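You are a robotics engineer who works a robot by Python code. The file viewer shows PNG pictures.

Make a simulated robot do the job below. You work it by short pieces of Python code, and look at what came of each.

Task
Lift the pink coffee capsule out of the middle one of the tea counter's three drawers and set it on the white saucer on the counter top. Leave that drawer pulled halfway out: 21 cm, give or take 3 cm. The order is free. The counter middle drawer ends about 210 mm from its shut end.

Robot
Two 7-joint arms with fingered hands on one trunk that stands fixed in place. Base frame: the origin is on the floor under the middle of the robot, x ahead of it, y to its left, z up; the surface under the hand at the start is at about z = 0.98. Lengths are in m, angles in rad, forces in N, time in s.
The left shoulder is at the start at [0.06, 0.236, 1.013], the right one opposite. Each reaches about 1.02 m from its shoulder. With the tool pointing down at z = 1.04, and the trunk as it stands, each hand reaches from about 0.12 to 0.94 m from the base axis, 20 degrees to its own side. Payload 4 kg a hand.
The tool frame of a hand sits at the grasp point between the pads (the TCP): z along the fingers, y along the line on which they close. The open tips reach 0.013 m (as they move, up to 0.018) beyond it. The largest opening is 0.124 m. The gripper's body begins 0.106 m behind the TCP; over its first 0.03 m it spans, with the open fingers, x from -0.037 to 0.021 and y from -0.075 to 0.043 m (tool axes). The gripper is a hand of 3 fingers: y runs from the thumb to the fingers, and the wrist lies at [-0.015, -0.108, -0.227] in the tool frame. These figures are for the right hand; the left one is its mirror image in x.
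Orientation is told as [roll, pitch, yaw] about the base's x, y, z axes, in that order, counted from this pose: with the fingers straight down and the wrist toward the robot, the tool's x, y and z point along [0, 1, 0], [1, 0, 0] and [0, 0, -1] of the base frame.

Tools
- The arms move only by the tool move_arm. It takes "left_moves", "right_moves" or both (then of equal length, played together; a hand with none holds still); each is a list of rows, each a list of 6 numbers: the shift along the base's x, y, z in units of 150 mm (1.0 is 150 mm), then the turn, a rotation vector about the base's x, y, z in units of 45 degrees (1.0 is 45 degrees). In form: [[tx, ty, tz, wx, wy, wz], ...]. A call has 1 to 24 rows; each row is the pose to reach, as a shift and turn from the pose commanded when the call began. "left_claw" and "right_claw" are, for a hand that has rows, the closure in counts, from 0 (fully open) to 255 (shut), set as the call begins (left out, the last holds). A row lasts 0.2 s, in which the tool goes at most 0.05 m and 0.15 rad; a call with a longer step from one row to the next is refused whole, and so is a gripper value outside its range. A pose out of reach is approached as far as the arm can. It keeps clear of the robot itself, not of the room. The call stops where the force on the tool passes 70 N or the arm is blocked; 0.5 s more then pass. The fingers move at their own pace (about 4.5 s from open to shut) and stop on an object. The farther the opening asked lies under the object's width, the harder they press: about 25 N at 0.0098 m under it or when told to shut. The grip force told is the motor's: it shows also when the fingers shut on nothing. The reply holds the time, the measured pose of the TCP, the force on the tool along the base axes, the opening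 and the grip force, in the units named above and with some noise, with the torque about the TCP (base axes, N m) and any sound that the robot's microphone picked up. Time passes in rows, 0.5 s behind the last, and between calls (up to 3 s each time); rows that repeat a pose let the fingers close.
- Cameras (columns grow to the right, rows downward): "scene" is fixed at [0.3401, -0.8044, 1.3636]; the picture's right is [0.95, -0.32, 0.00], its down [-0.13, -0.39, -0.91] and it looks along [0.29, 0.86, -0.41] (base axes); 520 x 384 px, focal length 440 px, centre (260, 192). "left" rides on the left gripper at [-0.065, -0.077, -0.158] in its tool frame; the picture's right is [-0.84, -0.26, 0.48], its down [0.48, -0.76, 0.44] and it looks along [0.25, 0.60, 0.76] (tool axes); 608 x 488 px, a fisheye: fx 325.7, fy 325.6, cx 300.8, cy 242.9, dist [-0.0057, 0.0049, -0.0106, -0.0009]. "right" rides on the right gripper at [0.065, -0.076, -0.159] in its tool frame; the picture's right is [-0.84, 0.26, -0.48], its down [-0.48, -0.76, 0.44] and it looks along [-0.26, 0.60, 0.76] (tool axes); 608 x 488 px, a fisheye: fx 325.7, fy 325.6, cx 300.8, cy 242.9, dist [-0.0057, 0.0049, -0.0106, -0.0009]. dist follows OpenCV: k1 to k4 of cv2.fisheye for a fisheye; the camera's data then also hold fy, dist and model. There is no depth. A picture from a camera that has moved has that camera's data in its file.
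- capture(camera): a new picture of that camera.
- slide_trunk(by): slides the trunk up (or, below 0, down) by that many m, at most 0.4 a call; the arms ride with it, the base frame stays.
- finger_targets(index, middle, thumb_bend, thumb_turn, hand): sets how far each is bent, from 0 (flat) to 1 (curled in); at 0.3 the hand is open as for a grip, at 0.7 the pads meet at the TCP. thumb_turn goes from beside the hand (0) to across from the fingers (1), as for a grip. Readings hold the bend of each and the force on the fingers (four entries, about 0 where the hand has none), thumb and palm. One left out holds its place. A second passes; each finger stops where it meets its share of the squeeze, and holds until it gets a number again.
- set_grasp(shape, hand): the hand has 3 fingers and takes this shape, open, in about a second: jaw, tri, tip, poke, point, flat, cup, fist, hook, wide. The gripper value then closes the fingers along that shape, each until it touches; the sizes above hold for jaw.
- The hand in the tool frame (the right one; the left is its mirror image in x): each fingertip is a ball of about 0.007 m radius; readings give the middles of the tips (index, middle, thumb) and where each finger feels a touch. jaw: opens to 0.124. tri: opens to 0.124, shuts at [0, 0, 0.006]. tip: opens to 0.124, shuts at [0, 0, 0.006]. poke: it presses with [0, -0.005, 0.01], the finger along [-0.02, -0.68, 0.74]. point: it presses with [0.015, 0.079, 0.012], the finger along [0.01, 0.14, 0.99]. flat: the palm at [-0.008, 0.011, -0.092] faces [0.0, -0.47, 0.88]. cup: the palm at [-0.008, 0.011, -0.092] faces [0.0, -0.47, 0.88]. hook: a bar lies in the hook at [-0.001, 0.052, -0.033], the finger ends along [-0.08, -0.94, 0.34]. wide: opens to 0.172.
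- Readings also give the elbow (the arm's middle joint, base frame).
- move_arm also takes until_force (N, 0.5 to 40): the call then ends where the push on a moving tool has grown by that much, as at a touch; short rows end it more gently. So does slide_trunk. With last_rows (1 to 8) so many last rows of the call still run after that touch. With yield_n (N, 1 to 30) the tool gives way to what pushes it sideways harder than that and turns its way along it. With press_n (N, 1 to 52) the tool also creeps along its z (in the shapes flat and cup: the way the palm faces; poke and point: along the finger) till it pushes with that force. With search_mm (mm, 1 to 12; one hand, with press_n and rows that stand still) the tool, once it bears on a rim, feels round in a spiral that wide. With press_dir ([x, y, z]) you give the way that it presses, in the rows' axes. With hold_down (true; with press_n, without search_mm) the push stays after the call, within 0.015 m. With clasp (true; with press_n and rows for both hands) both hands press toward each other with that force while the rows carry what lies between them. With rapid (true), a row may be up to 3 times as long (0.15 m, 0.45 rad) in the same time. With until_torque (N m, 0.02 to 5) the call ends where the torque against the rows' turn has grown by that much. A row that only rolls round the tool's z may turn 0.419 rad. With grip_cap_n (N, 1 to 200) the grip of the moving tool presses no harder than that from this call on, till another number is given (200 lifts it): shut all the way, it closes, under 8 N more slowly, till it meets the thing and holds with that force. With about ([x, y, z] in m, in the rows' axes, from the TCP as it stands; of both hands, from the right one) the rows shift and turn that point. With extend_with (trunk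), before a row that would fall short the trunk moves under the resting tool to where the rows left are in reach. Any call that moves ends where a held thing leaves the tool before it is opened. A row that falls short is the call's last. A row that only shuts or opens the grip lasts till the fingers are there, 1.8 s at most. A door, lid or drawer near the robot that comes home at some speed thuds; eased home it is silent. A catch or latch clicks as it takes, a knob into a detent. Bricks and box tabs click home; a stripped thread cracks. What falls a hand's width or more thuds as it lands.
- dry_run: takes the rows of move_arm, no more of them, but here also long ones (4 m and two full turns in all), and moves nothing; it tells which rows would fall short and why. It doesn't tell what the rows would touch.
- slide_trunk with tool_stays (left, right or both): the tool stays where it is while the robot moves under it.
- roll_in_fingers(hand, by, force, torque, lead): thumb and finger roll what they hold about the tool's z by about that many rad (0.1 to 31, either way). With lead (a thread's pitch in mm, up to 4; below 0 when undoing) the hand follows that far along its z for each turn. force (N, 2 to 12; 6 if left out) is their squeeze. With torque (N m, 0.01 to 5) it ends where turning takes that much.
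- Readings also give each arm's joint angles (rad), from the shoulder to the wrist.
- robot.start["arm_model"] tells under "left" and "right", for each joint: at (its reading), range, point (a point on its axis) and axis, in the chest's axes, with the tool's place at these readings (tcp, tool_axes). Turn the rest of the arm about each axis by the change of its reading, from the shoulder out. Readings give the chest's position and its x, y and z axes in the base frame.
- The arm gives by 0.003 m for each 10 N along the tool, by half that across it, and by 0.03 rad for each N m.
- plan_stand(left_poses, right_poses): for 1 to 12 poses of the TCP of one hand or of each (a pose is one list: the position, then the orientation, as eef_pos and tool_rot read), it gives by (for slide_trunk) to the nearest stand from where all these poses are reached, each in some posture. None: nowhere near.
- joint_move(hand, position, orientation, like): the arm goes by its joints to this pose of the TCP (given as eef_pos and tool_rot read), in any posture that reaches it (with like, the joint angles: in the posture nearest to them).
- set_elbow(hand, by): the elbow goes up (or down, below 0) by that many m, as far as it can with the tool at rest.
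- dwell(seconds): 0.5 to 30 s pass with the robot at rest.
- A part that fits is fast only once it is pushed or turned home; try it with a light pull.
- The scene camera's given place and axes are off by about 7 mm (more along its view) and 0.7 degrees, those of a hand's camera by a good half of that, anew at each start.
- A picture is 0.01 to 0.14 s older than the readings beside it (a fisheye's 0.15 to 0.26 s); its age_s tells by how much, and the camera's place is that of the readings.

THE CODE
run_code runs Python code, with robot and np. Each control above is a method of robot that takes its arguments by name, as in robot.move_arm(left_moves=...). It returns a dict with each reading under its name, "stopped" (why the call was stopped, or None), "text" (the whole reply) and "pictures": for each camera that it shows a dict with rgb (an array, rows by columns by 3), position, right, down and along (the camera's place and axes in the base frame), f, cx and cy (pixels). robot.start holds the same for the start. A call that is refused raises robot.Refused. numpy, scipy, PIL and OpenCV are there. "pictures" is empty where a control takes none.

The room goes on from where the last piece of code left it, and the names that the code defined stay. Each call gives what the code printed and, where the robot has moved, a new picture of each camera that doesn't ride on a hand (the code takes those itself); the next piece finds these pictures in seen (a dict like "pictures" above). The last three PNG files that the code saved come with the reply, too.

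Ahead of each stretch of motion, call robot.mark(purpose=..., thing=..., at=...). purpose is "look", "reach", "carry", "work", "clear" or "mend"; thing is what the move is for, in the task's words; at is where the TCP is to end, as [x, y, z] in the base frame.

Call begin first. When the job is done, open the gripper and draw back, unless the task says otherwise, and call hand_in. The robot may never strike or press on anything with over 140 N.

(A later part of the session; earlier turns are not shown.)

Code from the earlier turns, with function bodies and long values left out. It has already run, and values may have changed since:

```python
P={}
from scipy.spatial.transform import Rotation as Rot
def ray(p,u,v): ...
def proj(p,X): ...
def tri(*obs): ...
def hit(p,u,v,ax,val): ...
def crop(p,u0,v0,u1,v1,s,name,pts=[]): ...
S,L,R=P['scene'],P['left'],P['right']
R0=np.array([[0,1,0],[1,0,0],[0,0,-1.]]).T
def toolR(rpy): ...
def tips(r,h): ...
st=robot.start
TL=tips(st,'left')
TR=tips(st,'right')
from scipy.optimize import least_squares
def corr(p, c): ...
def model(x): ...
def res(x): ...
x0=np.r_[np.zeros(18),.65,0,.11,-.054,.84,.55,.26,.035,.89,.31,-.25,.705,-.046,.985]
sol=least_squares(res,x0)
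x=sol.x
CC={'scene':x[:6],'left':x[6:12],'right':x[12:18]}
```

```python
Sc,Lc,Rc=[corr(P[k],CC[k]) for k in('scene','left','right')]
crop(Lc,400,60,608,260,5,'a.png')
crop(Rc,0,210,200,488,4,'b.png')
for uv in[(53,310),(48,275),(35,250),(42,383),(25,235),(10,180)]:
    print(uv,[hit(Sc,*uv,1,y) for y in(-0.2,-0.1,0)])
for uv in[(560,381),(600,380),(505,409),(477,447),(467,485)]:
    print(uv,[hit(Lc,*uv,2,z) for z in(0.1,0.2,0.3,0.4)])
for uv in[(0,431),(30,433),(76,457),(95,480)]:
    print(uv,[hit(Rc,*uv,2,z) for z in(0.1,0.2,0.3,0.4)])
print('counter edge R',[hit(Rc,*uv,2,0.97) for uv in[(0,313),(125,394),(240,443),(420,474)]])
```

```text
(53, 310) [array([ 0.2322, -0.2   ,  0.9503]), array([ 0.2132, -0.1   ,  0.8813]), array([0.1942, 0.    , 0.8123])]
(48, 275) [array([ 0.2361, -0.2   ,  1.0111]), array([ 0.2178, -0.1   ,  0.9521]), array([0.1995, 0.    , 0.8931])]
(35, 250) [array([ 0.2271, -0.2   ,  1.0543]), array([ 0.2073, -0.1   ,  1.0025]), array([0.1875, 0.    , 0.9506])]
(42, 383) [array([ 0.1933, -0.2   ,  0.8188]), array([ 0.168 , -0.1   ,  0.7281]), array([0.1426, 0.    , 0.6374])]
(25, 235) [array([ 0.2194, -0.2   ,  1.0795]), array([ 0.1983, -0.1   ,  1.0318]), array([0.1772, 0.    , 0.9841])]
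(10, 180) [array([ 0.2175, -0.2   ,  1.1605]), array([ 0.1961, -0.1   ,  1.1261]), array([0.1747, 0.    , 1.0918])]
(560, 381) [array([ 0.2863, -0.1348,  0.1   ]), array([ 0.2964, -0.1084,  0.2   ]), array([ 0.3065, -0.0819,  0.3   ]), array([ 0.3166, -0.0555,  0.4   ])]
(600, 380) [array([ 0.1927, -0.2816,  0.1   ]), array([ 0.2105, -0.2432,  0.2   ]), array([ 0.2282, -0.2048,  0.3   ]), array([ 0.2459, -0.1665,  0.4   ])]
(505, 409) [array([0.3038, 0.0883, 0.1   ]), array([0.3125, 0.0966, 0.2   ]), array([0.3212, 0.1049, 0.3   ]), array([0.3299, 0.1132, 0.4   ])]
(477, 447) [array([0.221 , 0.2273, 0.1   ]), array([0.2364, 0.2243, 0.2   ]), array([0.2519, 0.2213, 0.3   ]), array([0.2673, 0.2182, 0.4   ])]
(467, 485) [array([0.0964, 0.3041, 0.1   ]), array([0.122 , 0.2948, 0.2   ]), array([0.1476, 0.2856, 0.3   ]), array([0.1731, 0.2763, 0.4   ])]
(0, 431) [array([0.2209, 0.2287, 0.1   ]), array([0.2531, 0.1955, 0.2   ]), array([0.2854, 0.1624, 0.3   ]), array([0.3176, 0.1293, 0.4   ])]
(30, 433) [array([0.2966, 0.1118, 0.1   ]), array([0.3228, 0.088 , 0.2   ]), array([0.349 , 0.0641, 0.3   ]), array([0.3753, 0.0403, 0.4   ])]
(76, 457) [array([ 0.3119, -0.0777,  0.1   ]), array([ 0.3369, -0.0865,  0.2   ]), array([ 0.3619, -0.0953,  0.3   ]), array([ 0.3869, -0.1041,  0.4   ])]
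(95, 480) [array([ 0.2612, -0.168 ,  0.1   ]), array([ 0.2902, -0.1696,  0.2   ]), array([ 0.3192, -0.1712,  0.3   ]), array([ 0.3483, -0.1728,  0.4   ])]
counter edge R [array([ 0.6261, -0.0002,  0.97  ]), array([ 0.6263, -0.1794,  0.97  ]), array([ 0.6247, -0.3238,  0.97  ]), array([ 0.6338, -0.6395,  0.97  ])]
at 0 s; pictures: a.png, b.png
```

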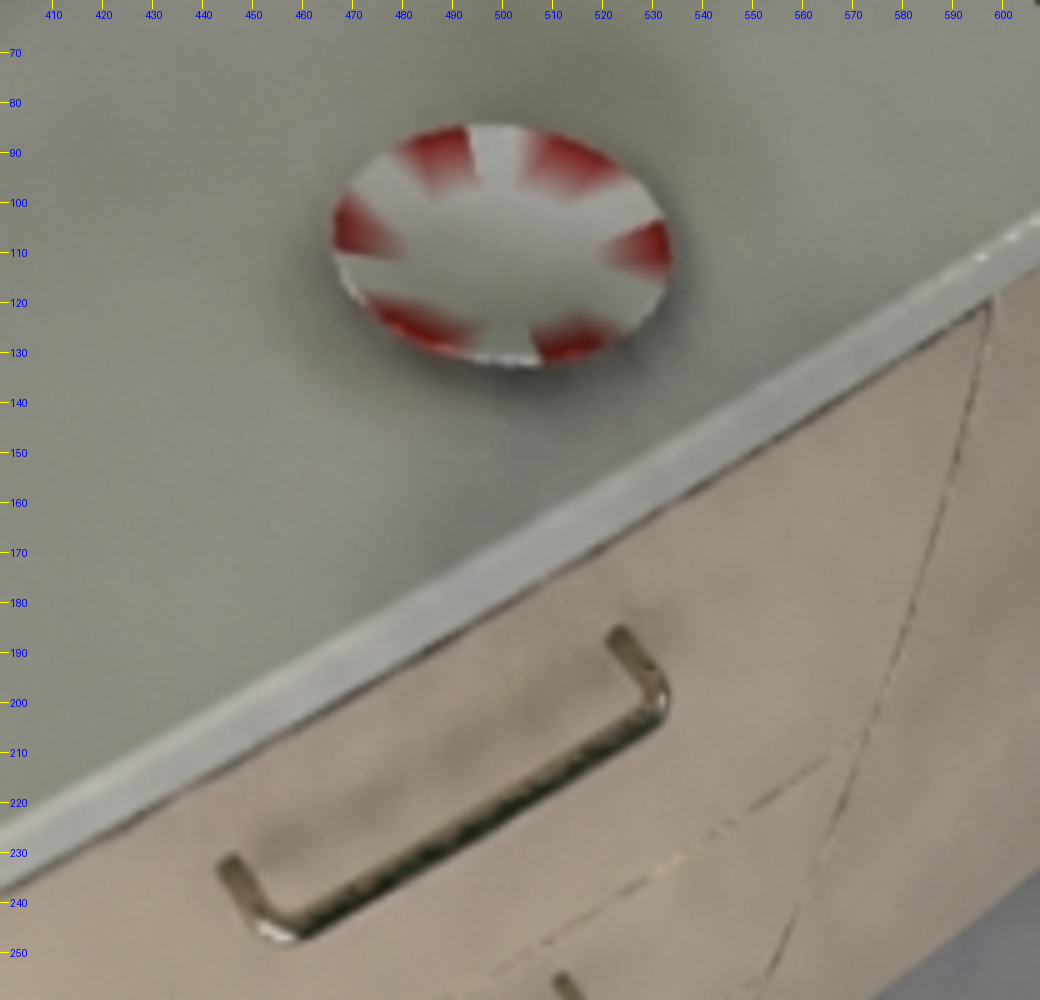

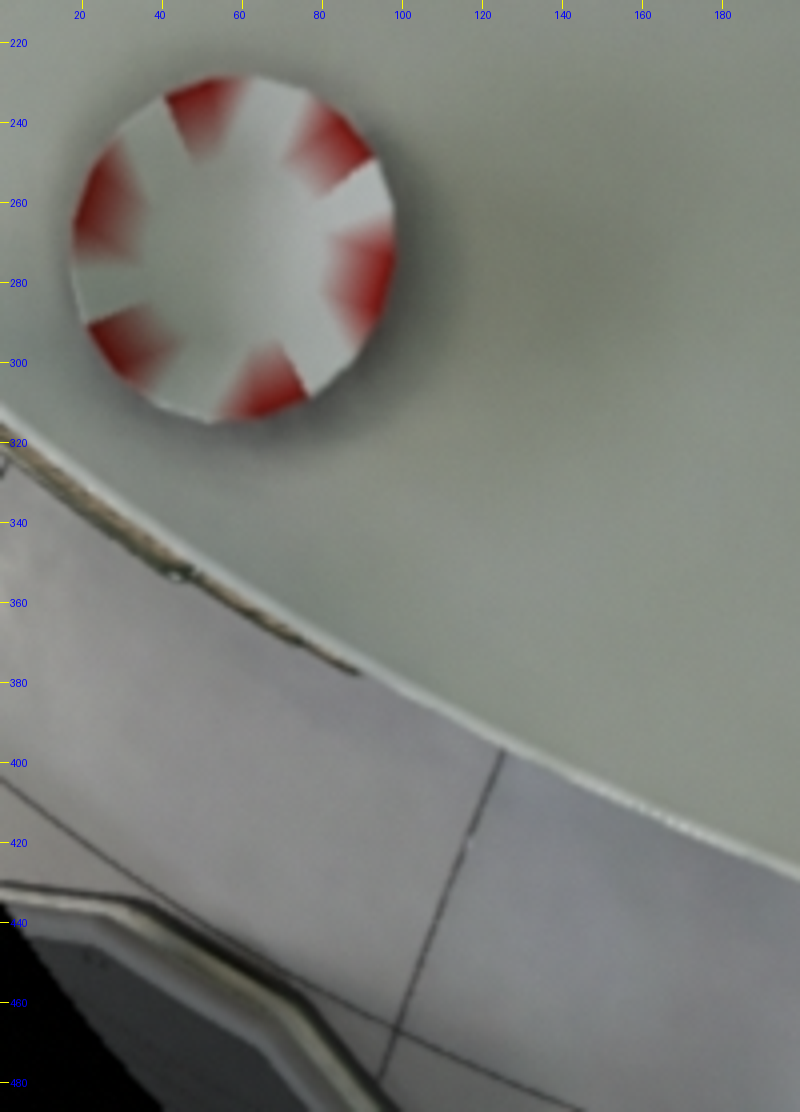

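```python
print('edge top',[hit(Lc,*uv,0,0.626) for uv in[(400,226),(500,168),(608,102.5)]],'bot',[hit(Lc,*uv,0,0.626) for uv in[(400,237),(500,179.5),(598,119.5)]])
rim=[hit(Rc,*uv,2,0.991) for uv in[(17.5,272),(98.3,268),(58,228),(54,315)]];print(rim,np.linalg.norm(rim[0]-rim[1]),np.linalg.norm(rim[2]-rim[3]))
AM=st['arm_model']
def fk(h,q,cz=1.0122):
    m=AM[h];Rm=np.eye(3);t=np.zeros(3);pts=[]
    for i in range(7):
        p=np.array(m['point'][i]);a=np.array(m['axis'][i]);a=a/np.linalg.norm(a)
        pts.append(Rm@p+t)
        Ri=Rot.from_rotvec(a*(q[i]-m['at'][i])).as_matrix()
        t=t+Rm@(p-Ri@p);Rm=Rm@Ri
    c=np.array([0.0025,0,cz-0.001])
    return Rm@np.array(m['tcp'])+t+c,Rm@np.array(m['tool_axes']).T,np.array(pts)+c
def ik(h,pos,Rt,q0,cz=1.0122,w=0.002):
    lo,hi=np.array(AM[h]['range']).T
    def f(q):
        p,Rr,_=fk(h,q,cz)
        return np.r_[p-pos,0.3*Rot.from_matrix(Rr@Rt.T).as_rotvec(),w*(q-q0)]
    s=least_squares(f,np.clip(q0,lo+.03,hi-.03),bounds=(lo+.02,hi-.02))
    return s.x,np.linalg.norm(s.fun[:6])
for h in('left','right'):print(fk(h,st[h+'_joint angles'])[:2])
BAR=np.array([0.619,0.03,0.578])
for h,sx in(('left',-1),('right',1)):
  for pit in(-30,-45,-55):
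    for yaw in (0,):
      Rt=toolR([0,np.radians(pit),np.radians(yaw*sx)])
      for cz in(1.012,0.8,0.66):
        q=np.array(st[h+'_joint angles'])
        for d in(0,0.21,0.32):
            pos=BAR-[d,0,0]-Rt@np.array([0,0.052,-0.033])
            q,e=ik(h,pos,Rt,q,cz);pts=fk(h,q,cz)[2]
            print(h,pit,cz,d,q.round(2),round(e,4),'elb',pts[3].round(2),'wr',pts[5].round(2))
```

```text
edge top [array([0.626 , 0.1749, 0.9824]), array([0.626 , 0.021 , 0.9831]), array([ 0.626 , -0.2299,  0.9786])] bot [array([0.626 , 0.181 , 0.9587]), array([0.626 , 0.0208, 0.9582]), array([ 0.626 , -0.2043,  0.953 ])]
[array([ 0.6782, -0.0031,  0.991 ]), array([ 0.7372, -0.0885,  0.991 ]), array([ 0.752 , -0.0151,  0.991 ]), array([ 0.6623, -0.0711,  0.991 ])] 0.10379341671720237 0.10571743881222269
(array([0.4896, 0.2531, 1.1659]), array([[ 0.0012,  1.    ,  0.0023],
       [ 1.    , -0.0012, -0.0008],
       [-0.0008,  0.0023, -1.    ]]))
(array([ 0.7005, -0.2523,  1.201 ]), array([[ 0.0016,  1.    ,  0.0011],
       [ 1.    , -0.0016,  0.0007],
       [ 0.0007,  0.0011, -1.    ]]))
left -30 1.012 0 [-0.39  1.55 -0.17  1.91  0.42 -1.4  -0.08] 0.0001 elb [0.43 0.09 1.03] wr [0.38 0.05 0.67]
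left -30 1.012 0.21 [-0.47  1.77  0.01  2.23  0.61 -1.91  0.1 ] 0.0 elb [0.4  0.03 0.96] wr [0.17 0.05 0.67]
left -30 1.012 0.32 [-0.76  1.96  0.12  2.28  0.95 -1.99  0.4 ] 0.0 elb [ 0.31 -0.06  0.92] wr [0.06 0.05 0.67]
left -30 0.8 0 [-0.65  1.03 -0.26  2.27  0.54 -1.18 -0.1 ] 0.0001 elb [0.35 0.1  1.03] wr [0.38 0.05 0.67]
left -30 0.8 0.21 [-1.05  1.21 -0.08  2.55  1.04 -1.43  0.19] 0.0367 elb [ 0.26 -0.04  1.01] wr [0.18 0.01 0.65]
left -30 0.8 0.32 [-1.41  1.34  0.12  2.55  1.52 -1.39  0.34] 0.0543 elb [ 0.12 -0.11  0.99] wr [ 0.06 -0.01  0.63]
left -30 0.66 0 [ 0.01  0.73  0.58  2.33 -2.44  1.29  2.34] 0.0001 elb [0.35 0.31 0.92] wr [0.38 0.05 0.67]
left -30 0.66 0.21 [-0.6   0.69  0.48  2.55 -1.86  1.5   2.64] 0.0635 elb [0.28 0.17 0.99] wr [ 0.2  -0.03  0.68]
left -30 0.66 0.32 [-1.28  0.72  0.27  2.55 -1.36  1.41  2.82] 0.0854 elb [0.13 0.06 1.01] wr [ 0.07 -0.07  0.67]
left -45 1.012 0 [-0.23  1.69 -0.08  1.78  0.28 -1.73 -0.19] 0.0001 elb [0.44 0.12 0.96] wr [0.37 0.05 0.6 ]
left -45 1.012 0.21 [-0.72  1.94 -0.09  2.07  0.86 -1.99  0.34] 0.0 elb [ 0.33 -0.04  0.92] wr [0.16 0.05 0.6 ]
left -45 1.012 0.32 [-1.79  2.04  0.01  2.11  1.6  -1.28  0.66] 0.0039 elb [-0.01 -0.15  0.92] wr [0.05 0.04 0.61]
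left -45 0.8 0 [-0.55  1.19 -0.18  2.22  0.49 -1.59 -0.08] 0.0001 elb [0.39 0.09 0.97] wr [0.37 0.05 0.6 ]
left -45 0.8 0.21 [-0.81  1.42  0.03  2.55  0.99 -1.99  0.29] 0.0088 elb [ 0.33 -0.03  0.92] wr [0.16 0.04 0.59]
left -45 0.8 0.32 [-1.11  1.6   0.25  2.55  1.47 -1.99  0.56] 0.0213 elb [ 0.23 -0.12  0.87] wr [0.05 0.03 0.58]
left -45 0.66 0 [-0.02  0.87  0.48  2.36 -2.73  1.61  2.47] 0.0001 elb [0.39 0.29 0.88] wr [0.37 0.05 0.6 ]
left -45 0.66 0.21 [-0.64  1.02  0.41  2.55 -2.01  1.99  2.93] 0.0645 elb [0.34 0.08 0.9 ] wr [ 0.18 -0.03  0.59]
left -45 0.66 0.32 [-2.21  1.14 -0.48  2.55 -1.16  0.93  2.98] 0.0787 elb [-0.15 -0.01  0.89] wr [ 0.04 -0.05  0.57]
left -55 1.012 0 [-0.09  1.79 -0.01  1.65  0.09 -1.9  -0.31] 0.0001 elb [0.44 0.16 0.91] wr [0.37 0.05 0.56]
left -55 1.012 0.21 [-0.86  2.04 -0.14  1.95  1.04 -1.99  0.44] 0.0054 elb [ 0.29 -0.07  0.9 ] wr [0.16 0.04 0.56]
left -55 1.012 0.32 [-1.84  2.04  0.    2.05  1.74 -1.32  0.57] 0.0331 elb [-0.03 -0.14  0.92] wr [0.05 0.02 0.6 ]
left -55 0.8 0 [-0.46  1.29 -0.14  2.15  0.43 -1.83 -0.11] 0.0001 elb [0.42 0.1  0.92] wr [0.37 0.05 0.56]
left -55 0.8 0.21 [-0.99  1.55 -0.1   2.49  1.13 -1.99  0.49] 0.0 elb [ 0.28 -0.09  0.89] wr [0.16 0.05 0.56]
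left -55 0.8 0.32 [-1.22  1.67  0.16  2.53  1.55 -1.99  0.68] 0.0 elb [ 0.19 -0.14  0.85] wr [0.05 0.05 0.56]
left -55 0.66 0 [-0.14  0.95  0.3   2.33 -2.84  1.78  2.59] 0.0001 elb [0.4  0.25 0.87] wr [0.37 0.05 0.56]
left -55 0.66 0.21 [-0.76  1.02  0.24  2.55 -2.07  1.99  2.98] 0.0616 elb [0.32 0.06 0.91] wr [ 0.19 -0.02  0.57]
left -55 0.66 0.32 [-1.03  1.02  0.45  2.55 -1.58  1.99  2.98] 0.0973 elb [0.23 0.   0.93] wr [ 0.07 -0.06  0.6 ]
right -30 1.012 0 [-0.68  1.62 -0.28  1.82  0.64 -1.23  0.05] 0.0001 elb [0.38 0.01 1.04] wr [0.38 0.01 0.67]
right -30 1.012 0.21 [-0.85  1.75 -0.02  2.13  0.89 -1.63  0.24] 0.0 elb [0.31 0.07 1.01] wr [0.17 0.01 0.67]
right -30 1.012 0.32 [-0.94  1.88  0.18  2.18  1.07 -1.82  0.33] 0.0 elb [0.27 0.1  0.97] wr [0.06 0.01 0.67]
right -30 0.8 0 [-0.97  1.15 -0.45  2.17  0.7  -0.99  0.04] 0.0001 elb [0.29 0.   1.03] wr [0.38 0.01 0.67]
right -30 0.8 0.21 [-1.27  1.17 -0.18  2.54  1.07 -1.24  0.24] 0.0 elb [0.18 0.06 1.04] wr [0.17 0.01 0.67]
right -30 0.8 0.32 [-1.45  1.22  0.08  2.55  1.46 -1.3   0.26] 0.0141 elb [0.1  0.09 1.02] wr [0.06 0.03 0.66]
right -30 0.66 0 [-0.17  0.8   0.53  2.23 -2.34  1.31  2.35] 0.0001 elb [ 0.36 -0.26  0.92] wr [0.38 0.01 0.67]
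right -30 0.66 0.21 [-0.55  0.8   0.62  2.55 -1.92  1.63  2.68] 0.0213 elb [ 0.31 -0.15  0.96] wr [0.18 0.04 0.67]
right -30 0.66 0.32 [-0.89  0.88  0.69  2.55 -1.52  1.73  2.89] 0.0393 elb [ 0.25 -0.06  0.97] wr [0.06 0.07 0.67]
right -45 1.012 0 [-0.54  1.75 -0.19  1.69  0.57 -1.59 -0.03] 0.0001 elb [ 0.39 -0.02  0.97] wr [0.37 0.01 0.6 ]
right -45 1.012 0.21 [-0.71  1.92  0.02  1.97  0.84 -1.99  0.17] 0.0 elb [0.33 0.05 0.93] wr [0.16 0.01 0.6 ]
right -45 1.012 0.32 [-1.03  2.03  0.15  2.01  1.19 -1.99  0.39] 0.0 elb [0.23 0.11 0.91] wr [0.05 0.01 0.6 ]
right -45 0.8 0 [-0.88  1.28 -0.35  2.12  0.71 -1.38  0.07] 0.0001 elb [0.32 0.01 0.97] wr [0.37 0.01 0.6 ]
right -45 0.8 0.21 [-1.12  1.37 -0.05  2.46  1.13 -1.69  0.29] 0.0 elb [0.24 0.09 0.96] wr [0.16 0.01 0.6 ]
right -45 0.8 0.32 [-1.27  1.46  0.21  2.5   1.46 -1.78  0.4 ] 0.0 elb [0.17 0.12 0.94] wr [0.05 0.01 0.6 ]
right -45 0.66 0 [-0.99  0.92 -0.41  2.26  0.73 -1.21 -0.12] 0.0001 elb [ 0.26 -0.05  0.95] wr [0.37 0.01 0.6 ]
right -45 0.66 0.21 [-1.28  0.92 -0.11  2.55  1.25 -1.47 -0.04] 0.0214 elb [ 0.16 -0.    0.97] wr [0.16 0.04 0.6 ]
right -45 0.66 0.32 [-1.53  0.96  0.09  2.55  1.68 -1.51 -0.01] 0.0342 elb [0.07 0.02 0.96] wr [0.05 0.06 0.59]
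right -55 1.012 0 [-0.38  1.84 -0.1   1.56  0.41 -1.81 -0.16] 0.0001 elb [ 0.41 -0.06  0.92] wr [0.37 0.01 0.56]
right -55 1.012 0.21 [-0.89  2.02 -0.06  1.85  1.03 -1.99  0.29] 0.0 elb [0.28 0.08 0.91] wr [0.16 0.01 0.56]
right -55 1.012 0.32 [-1.7   2.04  0.    1.92  1.67 -1.48  0.46] 0.0143 elb [0.02 0.15 0.92] wr [0.05 0.02 0.58]
right -55 0.8 0 [-0.82  1.38 -0.31  2.06  0.71 -1.61  0.07] 0.0001 elb [0.34 0.02 0.93] wr [0.37 0.01 0.56]
right -55 0.8 0.21 [-1.    1.5   0.    2.38  1.14 -1.97  0.3 ] 0.0 elb [0.28 0.08 0.91] wr [0.16 0.01 0.56]
right -55 0.8 0.32 [-1.23  1.59  0.2   2.41  1.5  -1.99  0.47] 0.0 elb [0.19 0.13 0.88] wr [0.05 0.01 0.56]
right -55 0.66 0 [-0.93  1.03 -0.36  2.23  0.7  -1.46 -0.06] 0.0001 elb [ 0.29 -0.03  0.92] wr [0.37 0.01 0.56]
right -55 0.66 0.21 [-1.2   1.07 -0.06  2.55  1.22 -1.75  0.1 ] 0.0116 elb [0.2  0.03 0.92] wr [0.16 0.03 0.55]
right -55 0.66 0.32 [-1.43  1.13  0.17  2.55  1.64 -1.78  0.18] 0.0241 elb [0.11 0.07 0.91] wr [0.05 0.04 0.55]
at 0 s; pictures: none, as the robot has not moved
```

```python
print('seams',[hit(Lc,*uv,0,0.6525) for uv in[(432,291.5),(533,232.5),(555,217),(441,321.5),(543,260)]])
print('rim',[hit(Sc,*uv,2,0.8) for uv in[(35,250),(48,275),(53,310),(50,350),(42,383)]], proj(Sc,[0.06,-0.1765,0.85]))
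CMD={h:(np.array(st[h+'_eef_pos']),toolR([0,0,0])) for h in('left','right')}
def rows(h,poses):
    p0,Rr=CMD[h]
    return [list(np.r_[(np.array(p)-p0)/0.15,Rot.from_matrix(Rm@Rr.T).as_rotvec()/(np.pi/4)]) for p,Rm in poses]
def ori(pitch,roll=0,yaw=0):
    # pitch about y, then yaw about z, then roll about x
    return Rot.from_euler('yzx',[pitch,yaw,roll],degrees=True).as_matrix()@R0
HK=np.array([-0.001,0.052,-0.033])
for pit,roll,yaw in[(-35,0,0),(-35,0,20),(-30,20,20)]:
    Rt=ori(pit,roll,yaw);g=np.array([0.619,0.0,0.578])-Rt@HK
    ps=[(np.array([0.5,-0.2,1.1]),toolR([0,0,0])),(np.array([0.5,-0.1,0.8]),ori(pit/2,roll/2,yaw/2)),(g,Rt)]+[(g-[d,0,0],Rt) for d in np.arange(0.1,0.36,0.03)]
    r=robot.dry_run(right_moves=rows('right',ps));print(pit,roll,yaw,g,g+Rt@[-0.015,-0.108,-0.227]);print(r['text'])
print(r.keys())
```

```text
seams [array([0.6525, 0.167 , 0.6333]), array([ 0.6525, -0.1116,  0.627 ]), array([ 0.6525, -0.1829,  0.6313]), array([0.6525, 0.1738, 0.3456]), array([ 0.6525, -0.2033,  0.3529])]
rim [array([0.13  , 0.2904, 0.8   ]), array([0.1705, 0.1579, 0.8   ]), array([0.1909, 0.0178, 0.8   ]), array([ 0.1943, -0.1023,  0.8   ]), array([ 0.1881, -0.1793,  0.8   ])] [-57.3497 379.3369]
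-35 0 0 [0.5953 0.001  0.5211] [ 0.3767 -0.014   0.6451]
right hand would fall short: row 8, 9, 10, 11, 12 (row 8: joint 6, 7 at its end (1 is at the shoulder); short by 0.032 m and 0.0 rad; no clear posture reaches the last pose from here; it does with the tool turned by [0.297, 0.367, 0.209] rad about the base axes; with extend_with the robot looks for a place from which the rows are in reach)
right fingertips at the last pose, as now bent (base frame): [[0.314, 0.009, 0.558], [0.314, -0.008, 0.558], [0.199, 0.001, 0.481]]
-35 0 20 [ 0.5964 -0.0072  0.5211] [ 0.3961 -0.096   0.6451]
right hand would fall short: row 2, 3, 4, 5, 6, 7, 8, 9, 10, 11, 12 (row 2: joint 4 at its end (1 is at the shoulder); short by 0.055 m and 0.07 rad; another posture of the arm reaches the last pose; with extend_with the robot looks for a place from which the rows are in reach)
right fingertips at the last pose, as now bent (base frame): [[0.309, 0.02, 0.558], [0.315, 0.005, 0.558], [0.204, -0.026, 0.481]]
-30 20 20 [0.5918 0.0104 0.5237] [ 0.4024 -0.1182  0.6286]
right hand would fall short: row 2, 3, 4, 5, 6, 7, 8, 9, 10, 11, 12 (row 2: joint 4 at its end (1 is at the shoulder); short by 0.055 m and 0.07 rad; another posture of the arm reaches the last pose; with extend_with the robot looks for a place from which the rows are in reach)
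right fingertips at the last pose, as now bent (base frame): [[0.307, 0.027, 0.563], [0.313, 0.012, 0.558], [0.196, 0.004, 0.484]]
dict_keys(['stopped', 'text', 'right hand would fall short', 'right fingertips at the last pose, as now bent (base frame)', 'pictures'])
at 0 s; pictures: scene
```

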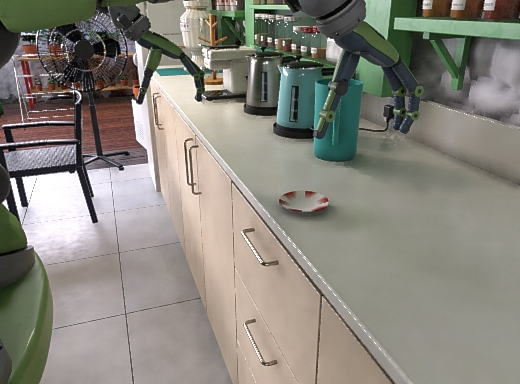

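```python
ds=np.arange(0.12,0.37,0.03);print(list(zip(range(6,20),ds.round(2))))
for pit,roll,yaw in[(-30,0,0),(-20,0,0),(-30,0,15),(-25,0,15),(-20,0,15),(-30,0,25),(-25,10,15),(-25,20,20),(-25,-10,0)]:
    Rt=ori(pit,roll,yaw);g=np.array([0.619,0.0,0.578])-Rt@HK
    ps=[(np.array([0.5,-0.12,1.08]),ori(0,0,yaw/2)),(np.array([0.5,-0.02,0.85]),ori(0,0,yaw)),(np.array([0.53,0.0,0.65]),ori(pit*.7,roll*.7,yaw)),(g,Rt),(g-[.06,0,0],Rt)]+[(g-[d,0,0],Rt) for d in ds]
    r=robot.dry_run(right_moves=rows('right',ps));print(pit,roll,yaw,g,g+Rt@[-0.015,-0.108,-0.227]);print('   ',r['text'].split('\n')[0])
```

```text
[(6, np.float64(0.12)), (7, np.float64(0.15)), (8, np.float64(0.18)), (9, np.float64(0.21)), (10, np.float64(0.24)), (11, np.float64(0.27)), (12, np.float64(0.3)), (13, np.float64(0.33)), (14, np.float64(0.36))]
-30 0 0 [0.5905 0.001  0.5234] [ 0.3834 -0.014   0.666 ]
    right hand would fall short: row 10, 11, 12, 13, 14 (row 10: joint 6, 7 at its end (1 is at the shoulder); short by 0.02 m and 0.0 rad; no clear posture reaches the last pose from here; it does with the tool turned by [0.454, 0.0, 0.262] rad about the base axes; with extend_with the robot looks for a place from which the rows are in reach)
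-20 0 0 [0.5814 0.001  0.5292] [ 0.4023 -0.014   0.7056]
    right hand would fall short: row 9, 10, 11, 12, 13, 14 (row 9: the arm would meet the robot's body; short by 0.008 m and 0.0 rad; no clear posture reaches the last pose from here; it does with the tool turned by [0.489, 0.0, 0.175] rad about the base axes; with extend_with the robot looks for a place from which the rows are in reach)
-30 0 15 [ 0.5912 -0.0064  0.5234] [ 0.3951 -0.0745  0.666 ]
    right hand would fall short: row 11, 12, 13, 14 (row 11: the arm would meet the robot's body; short by 0.028 m and 0.0 rad; no clear posture reaches the last pose from here; it does with the tool turned by [0.105, 0.227, 0.087] rad about the base axes; with extend_with the robot looks for a place from which the rows are in reach)
-25 0 15 [ 0.5867 -0.0076  0.5261] [ 0.4034 -0.0723  0.6862]
    right hand would fall short: row 10, 13, 14 (row 10: the arm would meet the robot's body; short by 0.021 m and 0.0 rad; no clear posture reaches the last pose from here; it does with the tool turned by [0.227, 0.07, 0.105] rad about the base axes; with extend_with the robot looks for a place from which the rows are in reach)
-20 0 15 [ 0.5824 -0.0088  0.5292] [ 0.4133 -0.0696  0.7056]
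    right hand would fall short: row 10, 14 (row 10: the arm would meet the robot's body; short by 0.031 m and 0.0 rad; no clear posture reaches the last pose from here; it does with the tool turned by [0.244, 0.07, 0.087] rad about the base axes; with extend_with the robot looks for a place from which the rows are in reach)
-30 0 25 [ 0.5927 -0.0112  0.5234] [ 0.4114 -0.1122  0.666 ]
    every row is in reach
-25 10 15 [0.5867 0.0015 0.5256] [ 0.4034 -0.09    0.672 ]
    right hand would fall short: row 11, 14 (row 11: the arm would meet the robot's body; short by 0.02 m and 0.0 rad; another posture of the arm reaches the last pose; with extend_with the robot looks for a place from which the rows are in reach)
-25 20 20 [0.5875 0.008  0.5257] [ 0.4105 -0.1223  0.6486]
    every row is in reach
-25 -10 0 [ 0.5858 -0.008   0.5267] [0.392 0.005 0.687]
    right hand would fall short: row 10, 11, 12, 13, 14 (row 10: the arm would meet the robot's body; short by 0.021 m and 0.0 rad; no clear posture reaches the last pose from here; it does with the tool turned by [0.471, 0.035, 0.209] rad about the base axes; with extend_with the robot looks for a place from which the rows are in reach)
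at 0 s; pictures: scene
```

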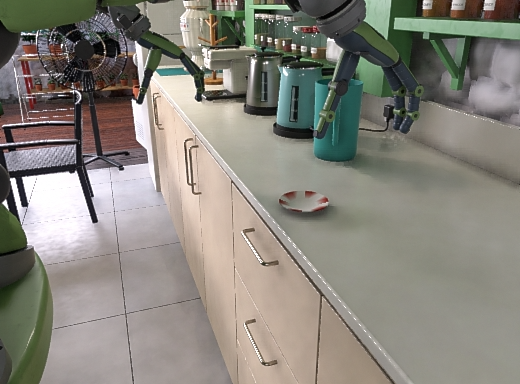

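```python
robot.mark(purpose='reach',thing="middle drawer's handle",at=[0.591,-0.006,0.523])
r=robot.set_grasp(shape='hook',hand='right');print(r['text'])
def cap(c):
    q=robot.capture(camera=c);return corr(q['pictures'][c],CC[c])
s=cap('scene');rr=cap('right')
crop(s,290,0,450,150,7,'a.png',tips(r,'right')+[np.array(r['right_eef_pos'])+toolR(r['right_tool_rot'])@HK])
crop(rr,0,0,608,488,2,'b.png',tips(r,'right')+[np.array(r['right_eef_pos'])+toolR(r['right_tool_rot'])@HK])
rH=r;sH=s;rrH=rr
```

```text
time_s: 1.6
left_eef_pos: [0.4908, 0.2548, 1.1653]
left_tool_rot: [0.001, 0.002, 0.0]
left_wrist_force: [0.5, -0.1, -0.3]
left_torque: [-0.01, 0.03, 0.02]
left_finger_gap: 0.1239
left_finger_force: 0.1
left_shape: jaw
left_bend: [0.3, 0.3, 0.3, 0.98]
left_finger forces: [0.1, 0.1, 0.1, 0.1, 0.1, 0.0]
left_fingertips: [[-0.0077, 0.0684, 0.0044], [0.0094, 0.0694, 0.0051], [-0.0005, -0.0693, 0.0023]]
left_joint angles: [-0.038, -0.194, 0.218, 1.943, -0.525, 0.871, 0.382]
left_elbow: [0.0194, 0.3639, 1.3868]
right_eef_pos: [0.701, -0.2512, 1.1997]
right_tool_rot: [0.001, 0.001, 0.0]
right_wrist_force: [-0.3, 0.5, -0.4]
right_torque: [0.0, -0.03, -0.01]
right_finger_gap: 0.0398
right_finger_force: 0.1
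right_shape: hook
right_bend: [0.56, 0.5, 1.0, 0.14]
right_finger forces: [0.0, 0.0, 0.0, 0.0, 0.1, 0.0]
right_fingertips: [[0.0061, 0.0387, -0.0171], [-0.0107, 0.0439, -0.0092], [0.0581, 0.0714, -0.0476]]
right_joint angles: [-0.185, 0.351, 0.037, 1.216, -0.499, 1.019, 0.241]
right_elbow: [0.2282, -0.3266, 1.3629]
trunk travel left (down, up): [-0.376, 0.214]
chest position: [0.0014, -0.0006, 1.0122]
chest axes: [[1.0, 0.0, -0.0014], [0.0, 1.0, -0.0001], [0.0014, 0.0001, 1.0]]
at 2 s; pictures: scene, a.png, b.png
```

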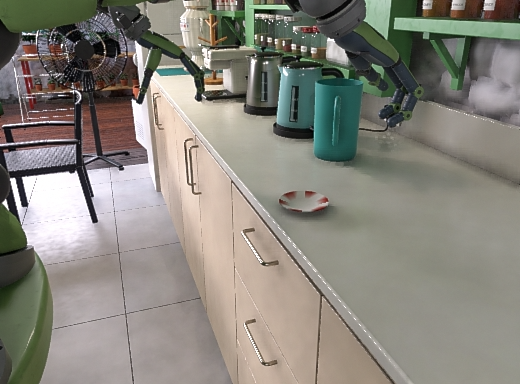

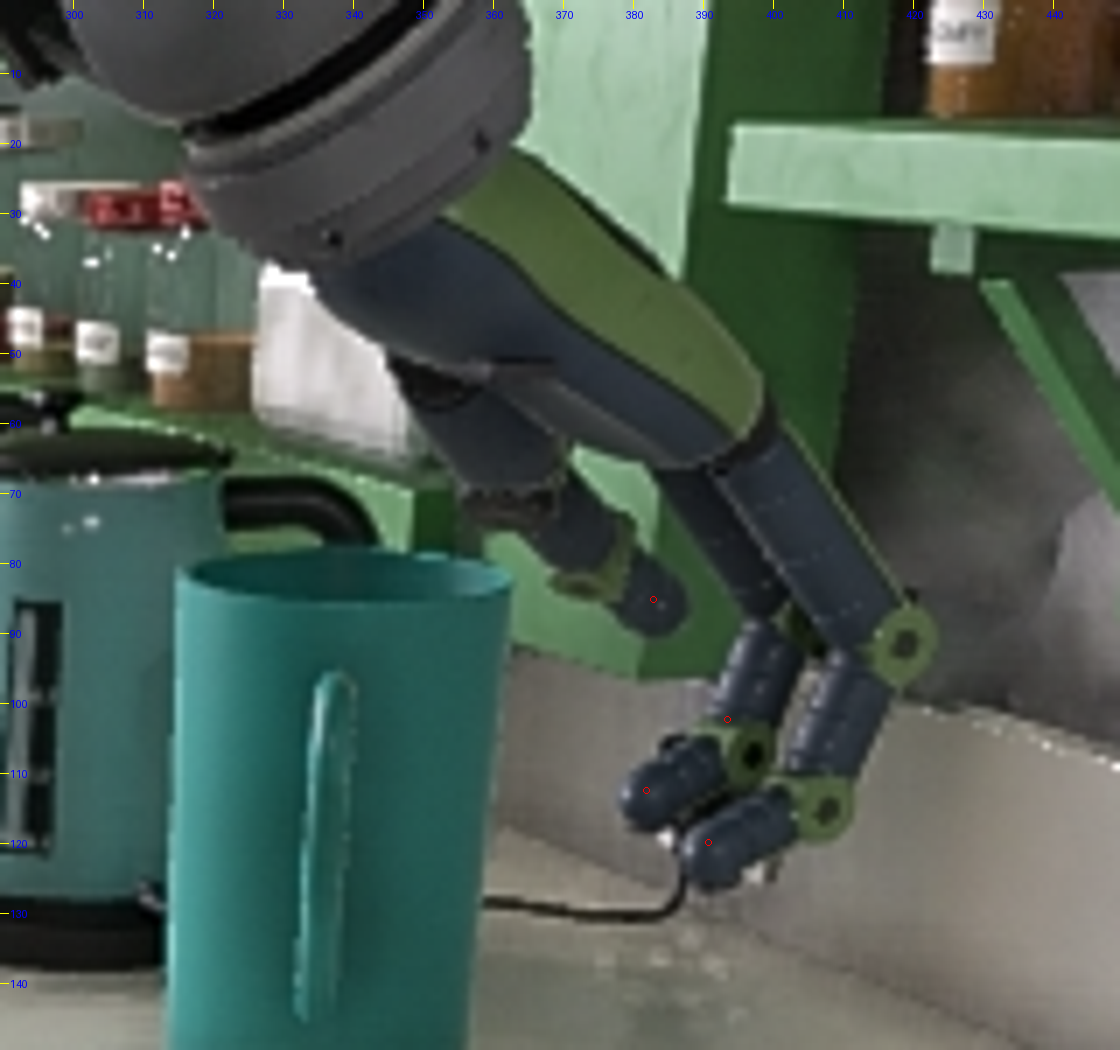

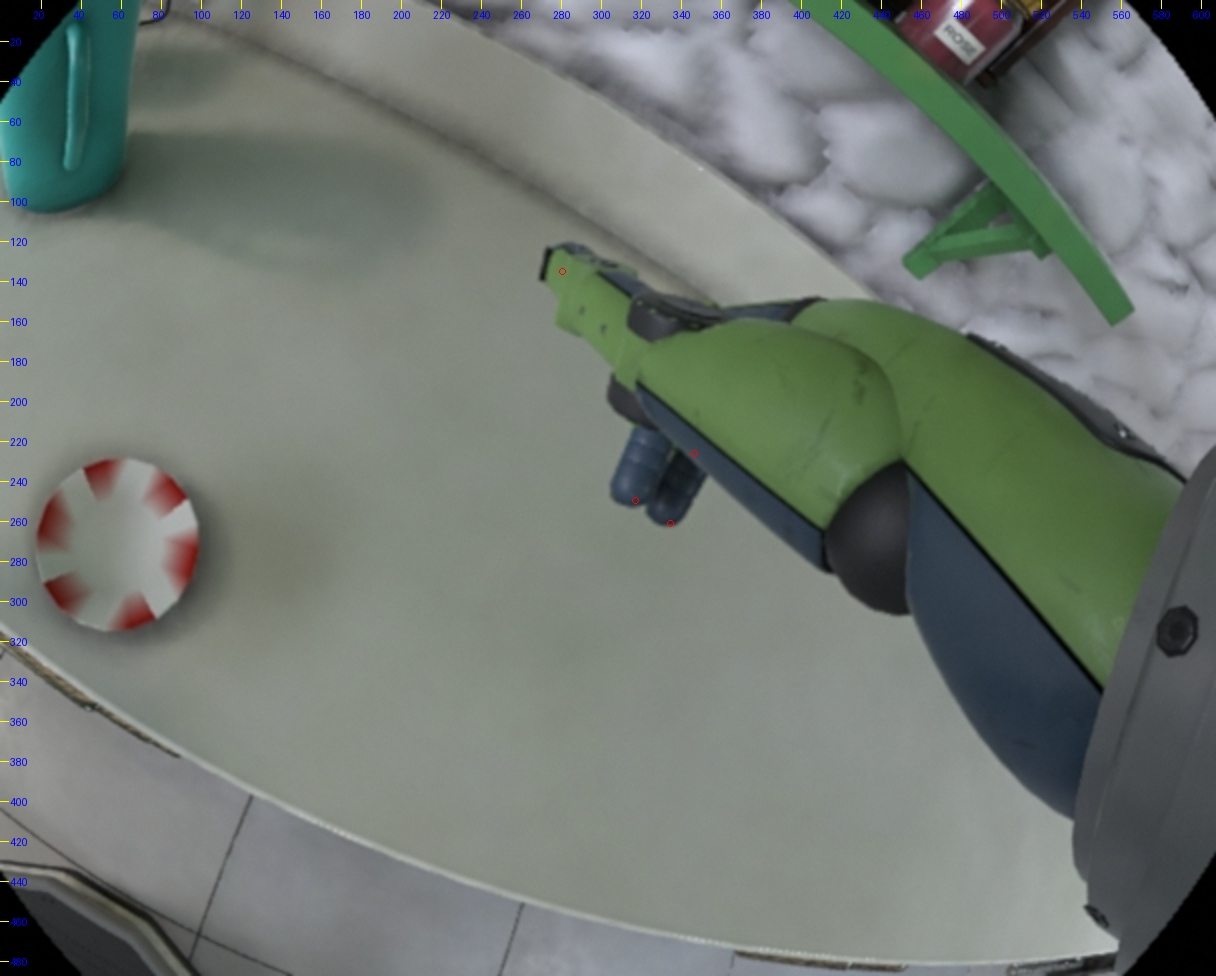

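```python
p0=np.array(rH['right_eef_pos'])
def tl(u,v,x): return R0.T@(hit(sH,u,v,1,p0[1]+x)-p0)
J={'mPIP':tl(418.5,91,-0.023)+[.009,0,0],'mDIP':tl(407.3,114.7,-0.020)+[.008,0,0],'mTip':np.array(rH['right_fingertips'][1]),
   'iPIP':tl(404.5,87,0.002)+[.008,0,0],'iDIP':tl(396.7,107,-0.001)+[.008,0,0],'iTip':np.array(rH['right_fingertips'][0]),'th':np.array(rH['right_fingertips'][2]),'thJ':tl(362,72,0.045),'bar':HK}
for k,v in J.items():print(k,v)
for pit,yaw in[(-30,0),(-35,10),(-40,10),(-45,10)]:
    Rt=ori(pit,0,yaw);print(pit,yaw,{k:((Rt@(v-J['iTip']))*1000).round(0).tolist() for k,v in J.items()})
for pit,roll,yaw in[(-35,0,10),(-40,0,10),(-40,0,15),(-45,0,10),(-45,0,20),(-35,0,20)]:
    Rt=ori(pit,roll,yaw);g=np.array([0.619,-0.01,0.578])-Rt@HK
    ps=[(np.array([0.5,-0.12,1.08]),ori(0,0,yaw/2)),(np.array([0.5,-0.02,0.85]),ori(0,0,yaw)),(np.array([0.53,0.0,0.65]),ori(pit*.7,roll*.7,yaw)),(g,Rt),(g-[.06,0,0],Rt)]+[(g-[d,0,0],Rt) for d in ds]
    r=robot.dry_run(right_moves=rows('right',ps));print(pit,roll,yaw,g,g+Rt@[-0.015,-0.108,-0.227]);print('   ',r['text'].split('\n')[0][:170])
```

```text
mPIP [-0.014   0.077  -0.0517]
mDIP [-0.012   0.0651 -0.0172]
mTip [-0.0107  0.0439 -0.0092]
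iPIP [ 0.01    0.0708 -0.0538]
iDIP [ 0.007   0.059  -0.0253]
iTip [ 0.0061  0.0387 -0.0171]
th [ 0.0581  0.0714 -0.0476]
thJ [ 0.045   0.0225 -0.0724]
bar [-0.001  0.052 -0.033]
-30 0 {'mPIP': [16.0, -20.0, 49.0], 'mDIP': [23.0, -18.0, 13.0], 'mTip': [8.0, -17.0, -4.0], 'iPIP': [9.0, 4.0, 48.0], 'iDIP': [13.0, 1.0, 17.0], 'iTip': [0.0, 0.0, 0.0], 'th': [13.0, 52.0, 43.0], 'thJ': [-42.0, 39.0, 40.0], 'bar': [4.0, -7.0, 20.0]}
-35 10 {'mPIP': [15.0, -18.0, 50.0], 'mDIP': [24.0, -14.0, 15.0], 'mTip': [12.0, -15.0, -3.0], 'iPIP': [5.0, 5.0, 48.0], 'iDIP': [12.0, 3.0, 18.0], 'iTip': [0.0, 0.0, 0.0], 'th': [0.0, 53.0, 44.0], 'thJ': [-51.0, 30.0, 36.0], 'bar': [3.0, -7.0, 21.0]}
-40 10 {'mPIP': [10.0, -19.0, 51.0], 'mDIP': [23.0, -14.0, 17.0], 'mTip': [12.0, -15.0, -3.0], 'iPIP': [0.0, 4.0, 49.0], 'iDIP': [10.0, 3.0, 19.0], 'iTip': [0.0, 0.0, 0.0], 'th': [-4.0, 52.0, 44.0], 'thJ': [-54.0, 30.0, 32.0], 'bar': [1.0, -7.0, 21.0]}
-45 10 {'mPIP': [6.0, -19.0, 52.0], 'mDIP': [21.0, -15.0, 19.0], 'mTip': [12.0, -15.0, -2.0], 'iPIP': [-4.0, 3.0, 49.0], 'iDIP': [8.0, 2.0, 20.0], 'iTip': [0.0, 0.0, 0.0], 'th': [-7.0, 51.0, 45.0], 'thJ': [-57.0, 30.0, 28.0], 'bar': [-1.0, -7.0, 21.0]}
-35 0 10 [ 0.5955 -0.0131  0.5211] [ 0.3828 -0.0659  0.6451]
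    right hand would fall short: row 10, 11, 12, 13, 14 (row 10: the arm would meet the robot's body; short by 0.008 m and 0.0 rad; no clear posture reaches the last pose fro
-40 0 10 [ 0.6005 -0.0122  0.5193] [ 0.3779 -0.0667  0.6238]
    right hand would fall short: row 10, 11, 12, 13, 14 (row 10: the arm would meet the robot's body; short by 0.01 m and 0.0 rad; no clear posture reaches the last pose from
-40 0 15 [ 0.6008 -0.0139  0.5193] [ 0.3838 -0.0875  0.6238]
    right hand would fall short: row 10, 11, 12, 13, 14 (row 10: the arm would meet the robot's body; short by 0.008 m and 0.0 rad; another posture of the arm reaches the las
-45 0 10 [ 0.6056 -0.0113  0.5179] [ 0.3749 -0.0673  0.602 ]
    right hand would fall short: row 10, 11, 12, 13, 14 (row 10: the arm would meet the robot's body; short by 0.009 m and 0.0 rad; the last pose is in reach with the trunk m
-45 0 20 [ 0.606  -0.0137  0.5179] [ 0.3886 -0.1088  0.602 ]
    right hand would fall short: row 13 (row 13: joint 2 at its end (1 is at the shoulder); short by 0.008 m and 0.0 rad; another posture of the arm reaches the last pose; wi
-35 0 20 [ 0.5964 -0.0172  0.5211] [ 0.3961 -0.106   0.6451]
    right hand would fall short: row 11, 12, 13, 14 (row 11: the arm would meet the robot's body; short by 0.027 m and 0.0 rad; another posture of the arm reaches the last po
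at 2 s; pictures: scene
```

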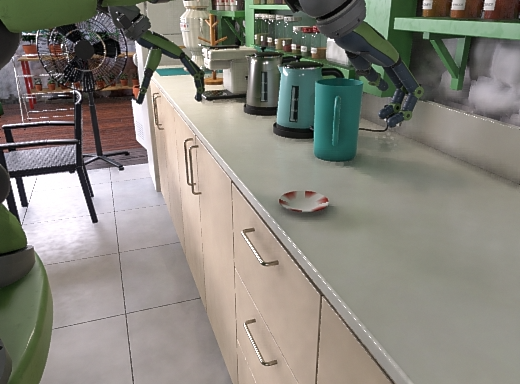

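```python
r=robot.finger_targets(index=0.53,middle=0.57,hand='right')
def show(r,h='right'):
    print('t',r['time_s'],'stopped',r['stopped'])
    for l in r['text'].split('\n'):
        o='left' if h=='right' else 'right'
        if not l.startswith(o+'_') and not l.startswith('chest axes') and not l.startswith('time_s') and not l.startswith('trunk travel'):print('  ',l)
show(r)
s=cap('scene');crop(s,290,0,450,150,7,'a.png',tips(r,'right'));rH=r;sH=s
```

```text
t 3.8 stopped None
   right_eef_pos: [0.7009, -0.2518, 1.2024]
   right_tool_rot: [0.001, 0.001, 0.0]
   right_wrist_force: [-0.3, 0.1, -0.8]
   right_mean force: [0.03, -0.02, -0.05]
   right_torque: [-0.01, 0.01, 0.01]
   right_finger_gap: 0.0671
   right_finger_force: 0.0
   right_shape: fingers
   right_bend: [0.54, 0.56, 1.0, 0.14]
   right_finger forces: [0.1, 0.0, 0.1, 0.0, 0.0, 0.0]
   right_fingertips: [[0.0075, 0.0319, 0.0048], [-0.0089, 0.0292, 0.0045], [0.0594, 0.0698, -0.0488]]
   right_joint angles: [-0.183, 0.347, 0.037, 1.218, -0.499, 1.019, 0.239]
   right_elbow: [0.2318, -0.3253, 1.3611]
   chest position: [0.0013, -0.0006, 1.0122]
at 4 s; pictures: scene, a.png
```

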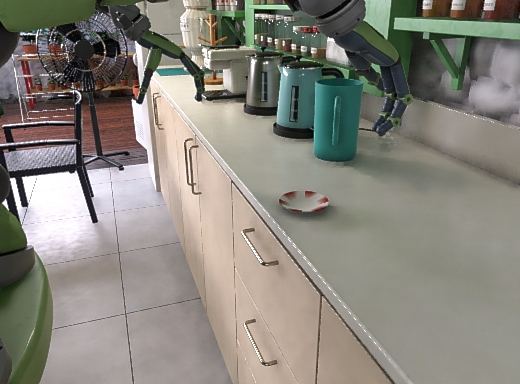

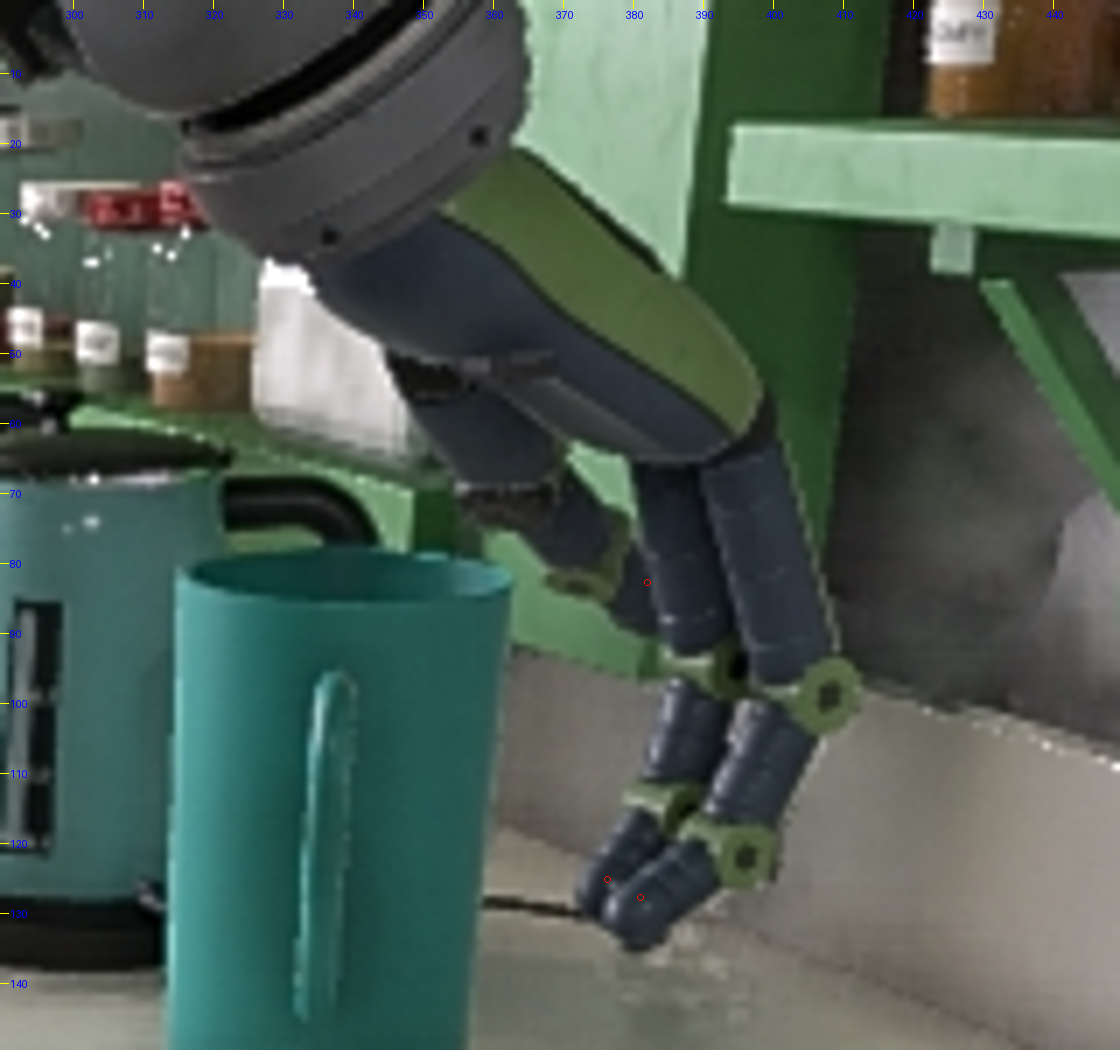

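```python
p0=np.array(rH['right_eef_pos'])-[0,0,0.0015]
J={'mPIP':tl(407.7,98.7,-0.023)+[.009,0,0],'mDIP':tl(395.7,121.7,-0.019)+[.008,0,0],'mTip':np.array(rH['right_fingertips'][1]),
   'iPIP':tl(393.5,94.5,0.002)+[.008,0,0],'iDIP':tl(387,115,0.0)+[.008,0,0],'iTip':np.array(rH['right_fingertips'][0]),'th':np.array(rH['right_fingertips'][2]),'thJ':tl(362,72,0.045)}
for k,v in J.items():print(k,v)
for pit,yaw in[(-20,10),(-25,10),(-25,15),(-30,15)]:
    Rt=ori(pit,0,yaw);print(pit,yaw,{k:((Rt@(v-J['iTip']))*1000).round(0).tolist() for k,v in J.items()})
HB=np.array([0,0.034,-0.016])
for pit,roll,yaw in[(-20,0,10),(-25,0,10),(-25,15,10),(-22,25,10),(-22,35,10),(-25,30,15),(-22,45,10)]:
    Rt=ori(pit,roll,yaw);g=np.array([0.619,0.0,0.578])-Rt@HB
    ps=[(np.array([0.5,-0.12,1.08]),ori(0,0,yaw/2)),(np.array([0.52,-0.02,0.85]),ori(0,0,yaw)),(np.array([0.55,0.0,0.65]),ori(pit*.7,roll*.7,yaw)),(g,Rt),(g-[.06,0,0],Rt)]+[(g-[d,0,0],Rt) for d in ds]
    r=robot.dry_run(right_moves=rows('right',ps));print(pit,roll,yaw,g,g+Rt@[-0.015,-0.108,-0.227]);print('   ',r['text'].split('\n')[0][:170])
```

```text
mPIP [-0.014   0.0595 -0.0407]
mDIP [-0.011   0.0465 -0.007 ]
mTip [-0.0089  0.0292  0.0045]
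iPIP [ 0.01    0.0525 -0.0428]
iDIP [ 0.008   0.0437 -0.013 ]
iTip [0.0075 0.0319 0.0048]
th [ 0.0594  0.0698 -0.0488]
thJ [ 0.045   0.0222 -0.0713]
-20 10 {'mPIP': [14.0, -19.0, 52.0], 'mDIP': [13.0, -17.0, 16.0], 'mTip': [0.0, -17.0, -1.0], 'iPIP': [3.0, 3.0, 52.0], 'iDIP': [5.0, 1.0, 21.0], 'iTip': [0.0, 0.0, 0.0], 'th': [8.0, 54.0, 63.0], 'thJ': [-41.0, 31.0, 68.0]}
-25 10 {'mPIP': [9.0, -20.0, 53.0], 'mDIP': [11.0, -17.0, 17.0], 'mTip': [0.0, -17.0, -1.0], 'iPIP': [-2.0, 2.0, 52.0], 'iDIP': [3.0, 1.0, 21.0], 'iTip': [0.0, 0.0, 0.0], 'th': [3.0, 53.0, 65.0], 'thJ': [-47.0, 30.0, 65.0]}
-25 15 {'mPIP': [11.0, -19.0, 53.0], 'mDIP': [13.0, -16.0, 17.0], 'mTip': [2.0, -17.0, -1.0], 'iPIP': [-2.0, 2.0, 52.0], 'iDIP': [3.0, 1.0, 21.0], 'iTip': [0.0, 0.0, 0.0], 'th': [-2.0, 53.0, 65.0], 'thJ': [-49.0, 26.0, 65.0]}
-30 15 {'mPIP': [7.0, -20.0, 53.0], 'mDIP': [11.0, -16.0, 18.0], 'mTip': [2.0, -16.0, -1.0], 'iPIP': [-6.0, 1.0, 52.0], 'iDIP': [1.0, 1.0, 21.0], 'iTip': [0.0, 0.0, 0.0], 'th': [-8.0, 52.0, 65.0], 'thJ': [-55.0, 24.0, 61.0]}
-20 0 10 [ 0.5929 -0.0046  0.5513] [ 0.4191 -0.0505  0.7277]
    right hand would fall short: row 9, 10, 11, 12, 13, 14 (row 9: the arm would meet the robot's body; short by 0.013 m and 0.0 rad; no clear posture reaches the last pose f
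-25 0 10 [ 0.5953 -0.0042  0.5491] [ 0.407  -0.0526  0.7092]
    right hand would fall short: row 9, 10, 11, 12, 13, 14 (row 9: the arm would meet the robot's body; short by 0.009 m and 0.0 rad; no clear posture reaches the last pose f
-25 15 10 [0.5953 0.0034 0.549 ] [ 0.407  -0.0848  0.6911]
    right hand would fall short: row 10, 14 (row 10: the arm would meet the robot's body; short by 0.021 m and 0.0 rad; another posture of the arm reaches the last pose; with
-22 25 10 [0.5939 0.0076 0.5511] [ 0.4141 -0.1067  0.6854]
    right hand would fall short: row 11 (row 11: the arm would meet the robot's body; short by 0.03 m and 0.0 rad; another posture of the arm reaches the last pose; with exte
-22 35 10 [0.5939 0.0122 0.5529] [ 0.4141 -0.1238  0.6652]
    every row is in reach
-25 30 15 [0.5958 0.009  0.5499] [ 0.4124 -0.127   0.6562]
    every row is in reach
-22 45 10 [0.5939 0.0164 0.5554] [ 0.4141 -0.137   0.6424]
    every row is in reach
at 4 s; pictures: scene
```

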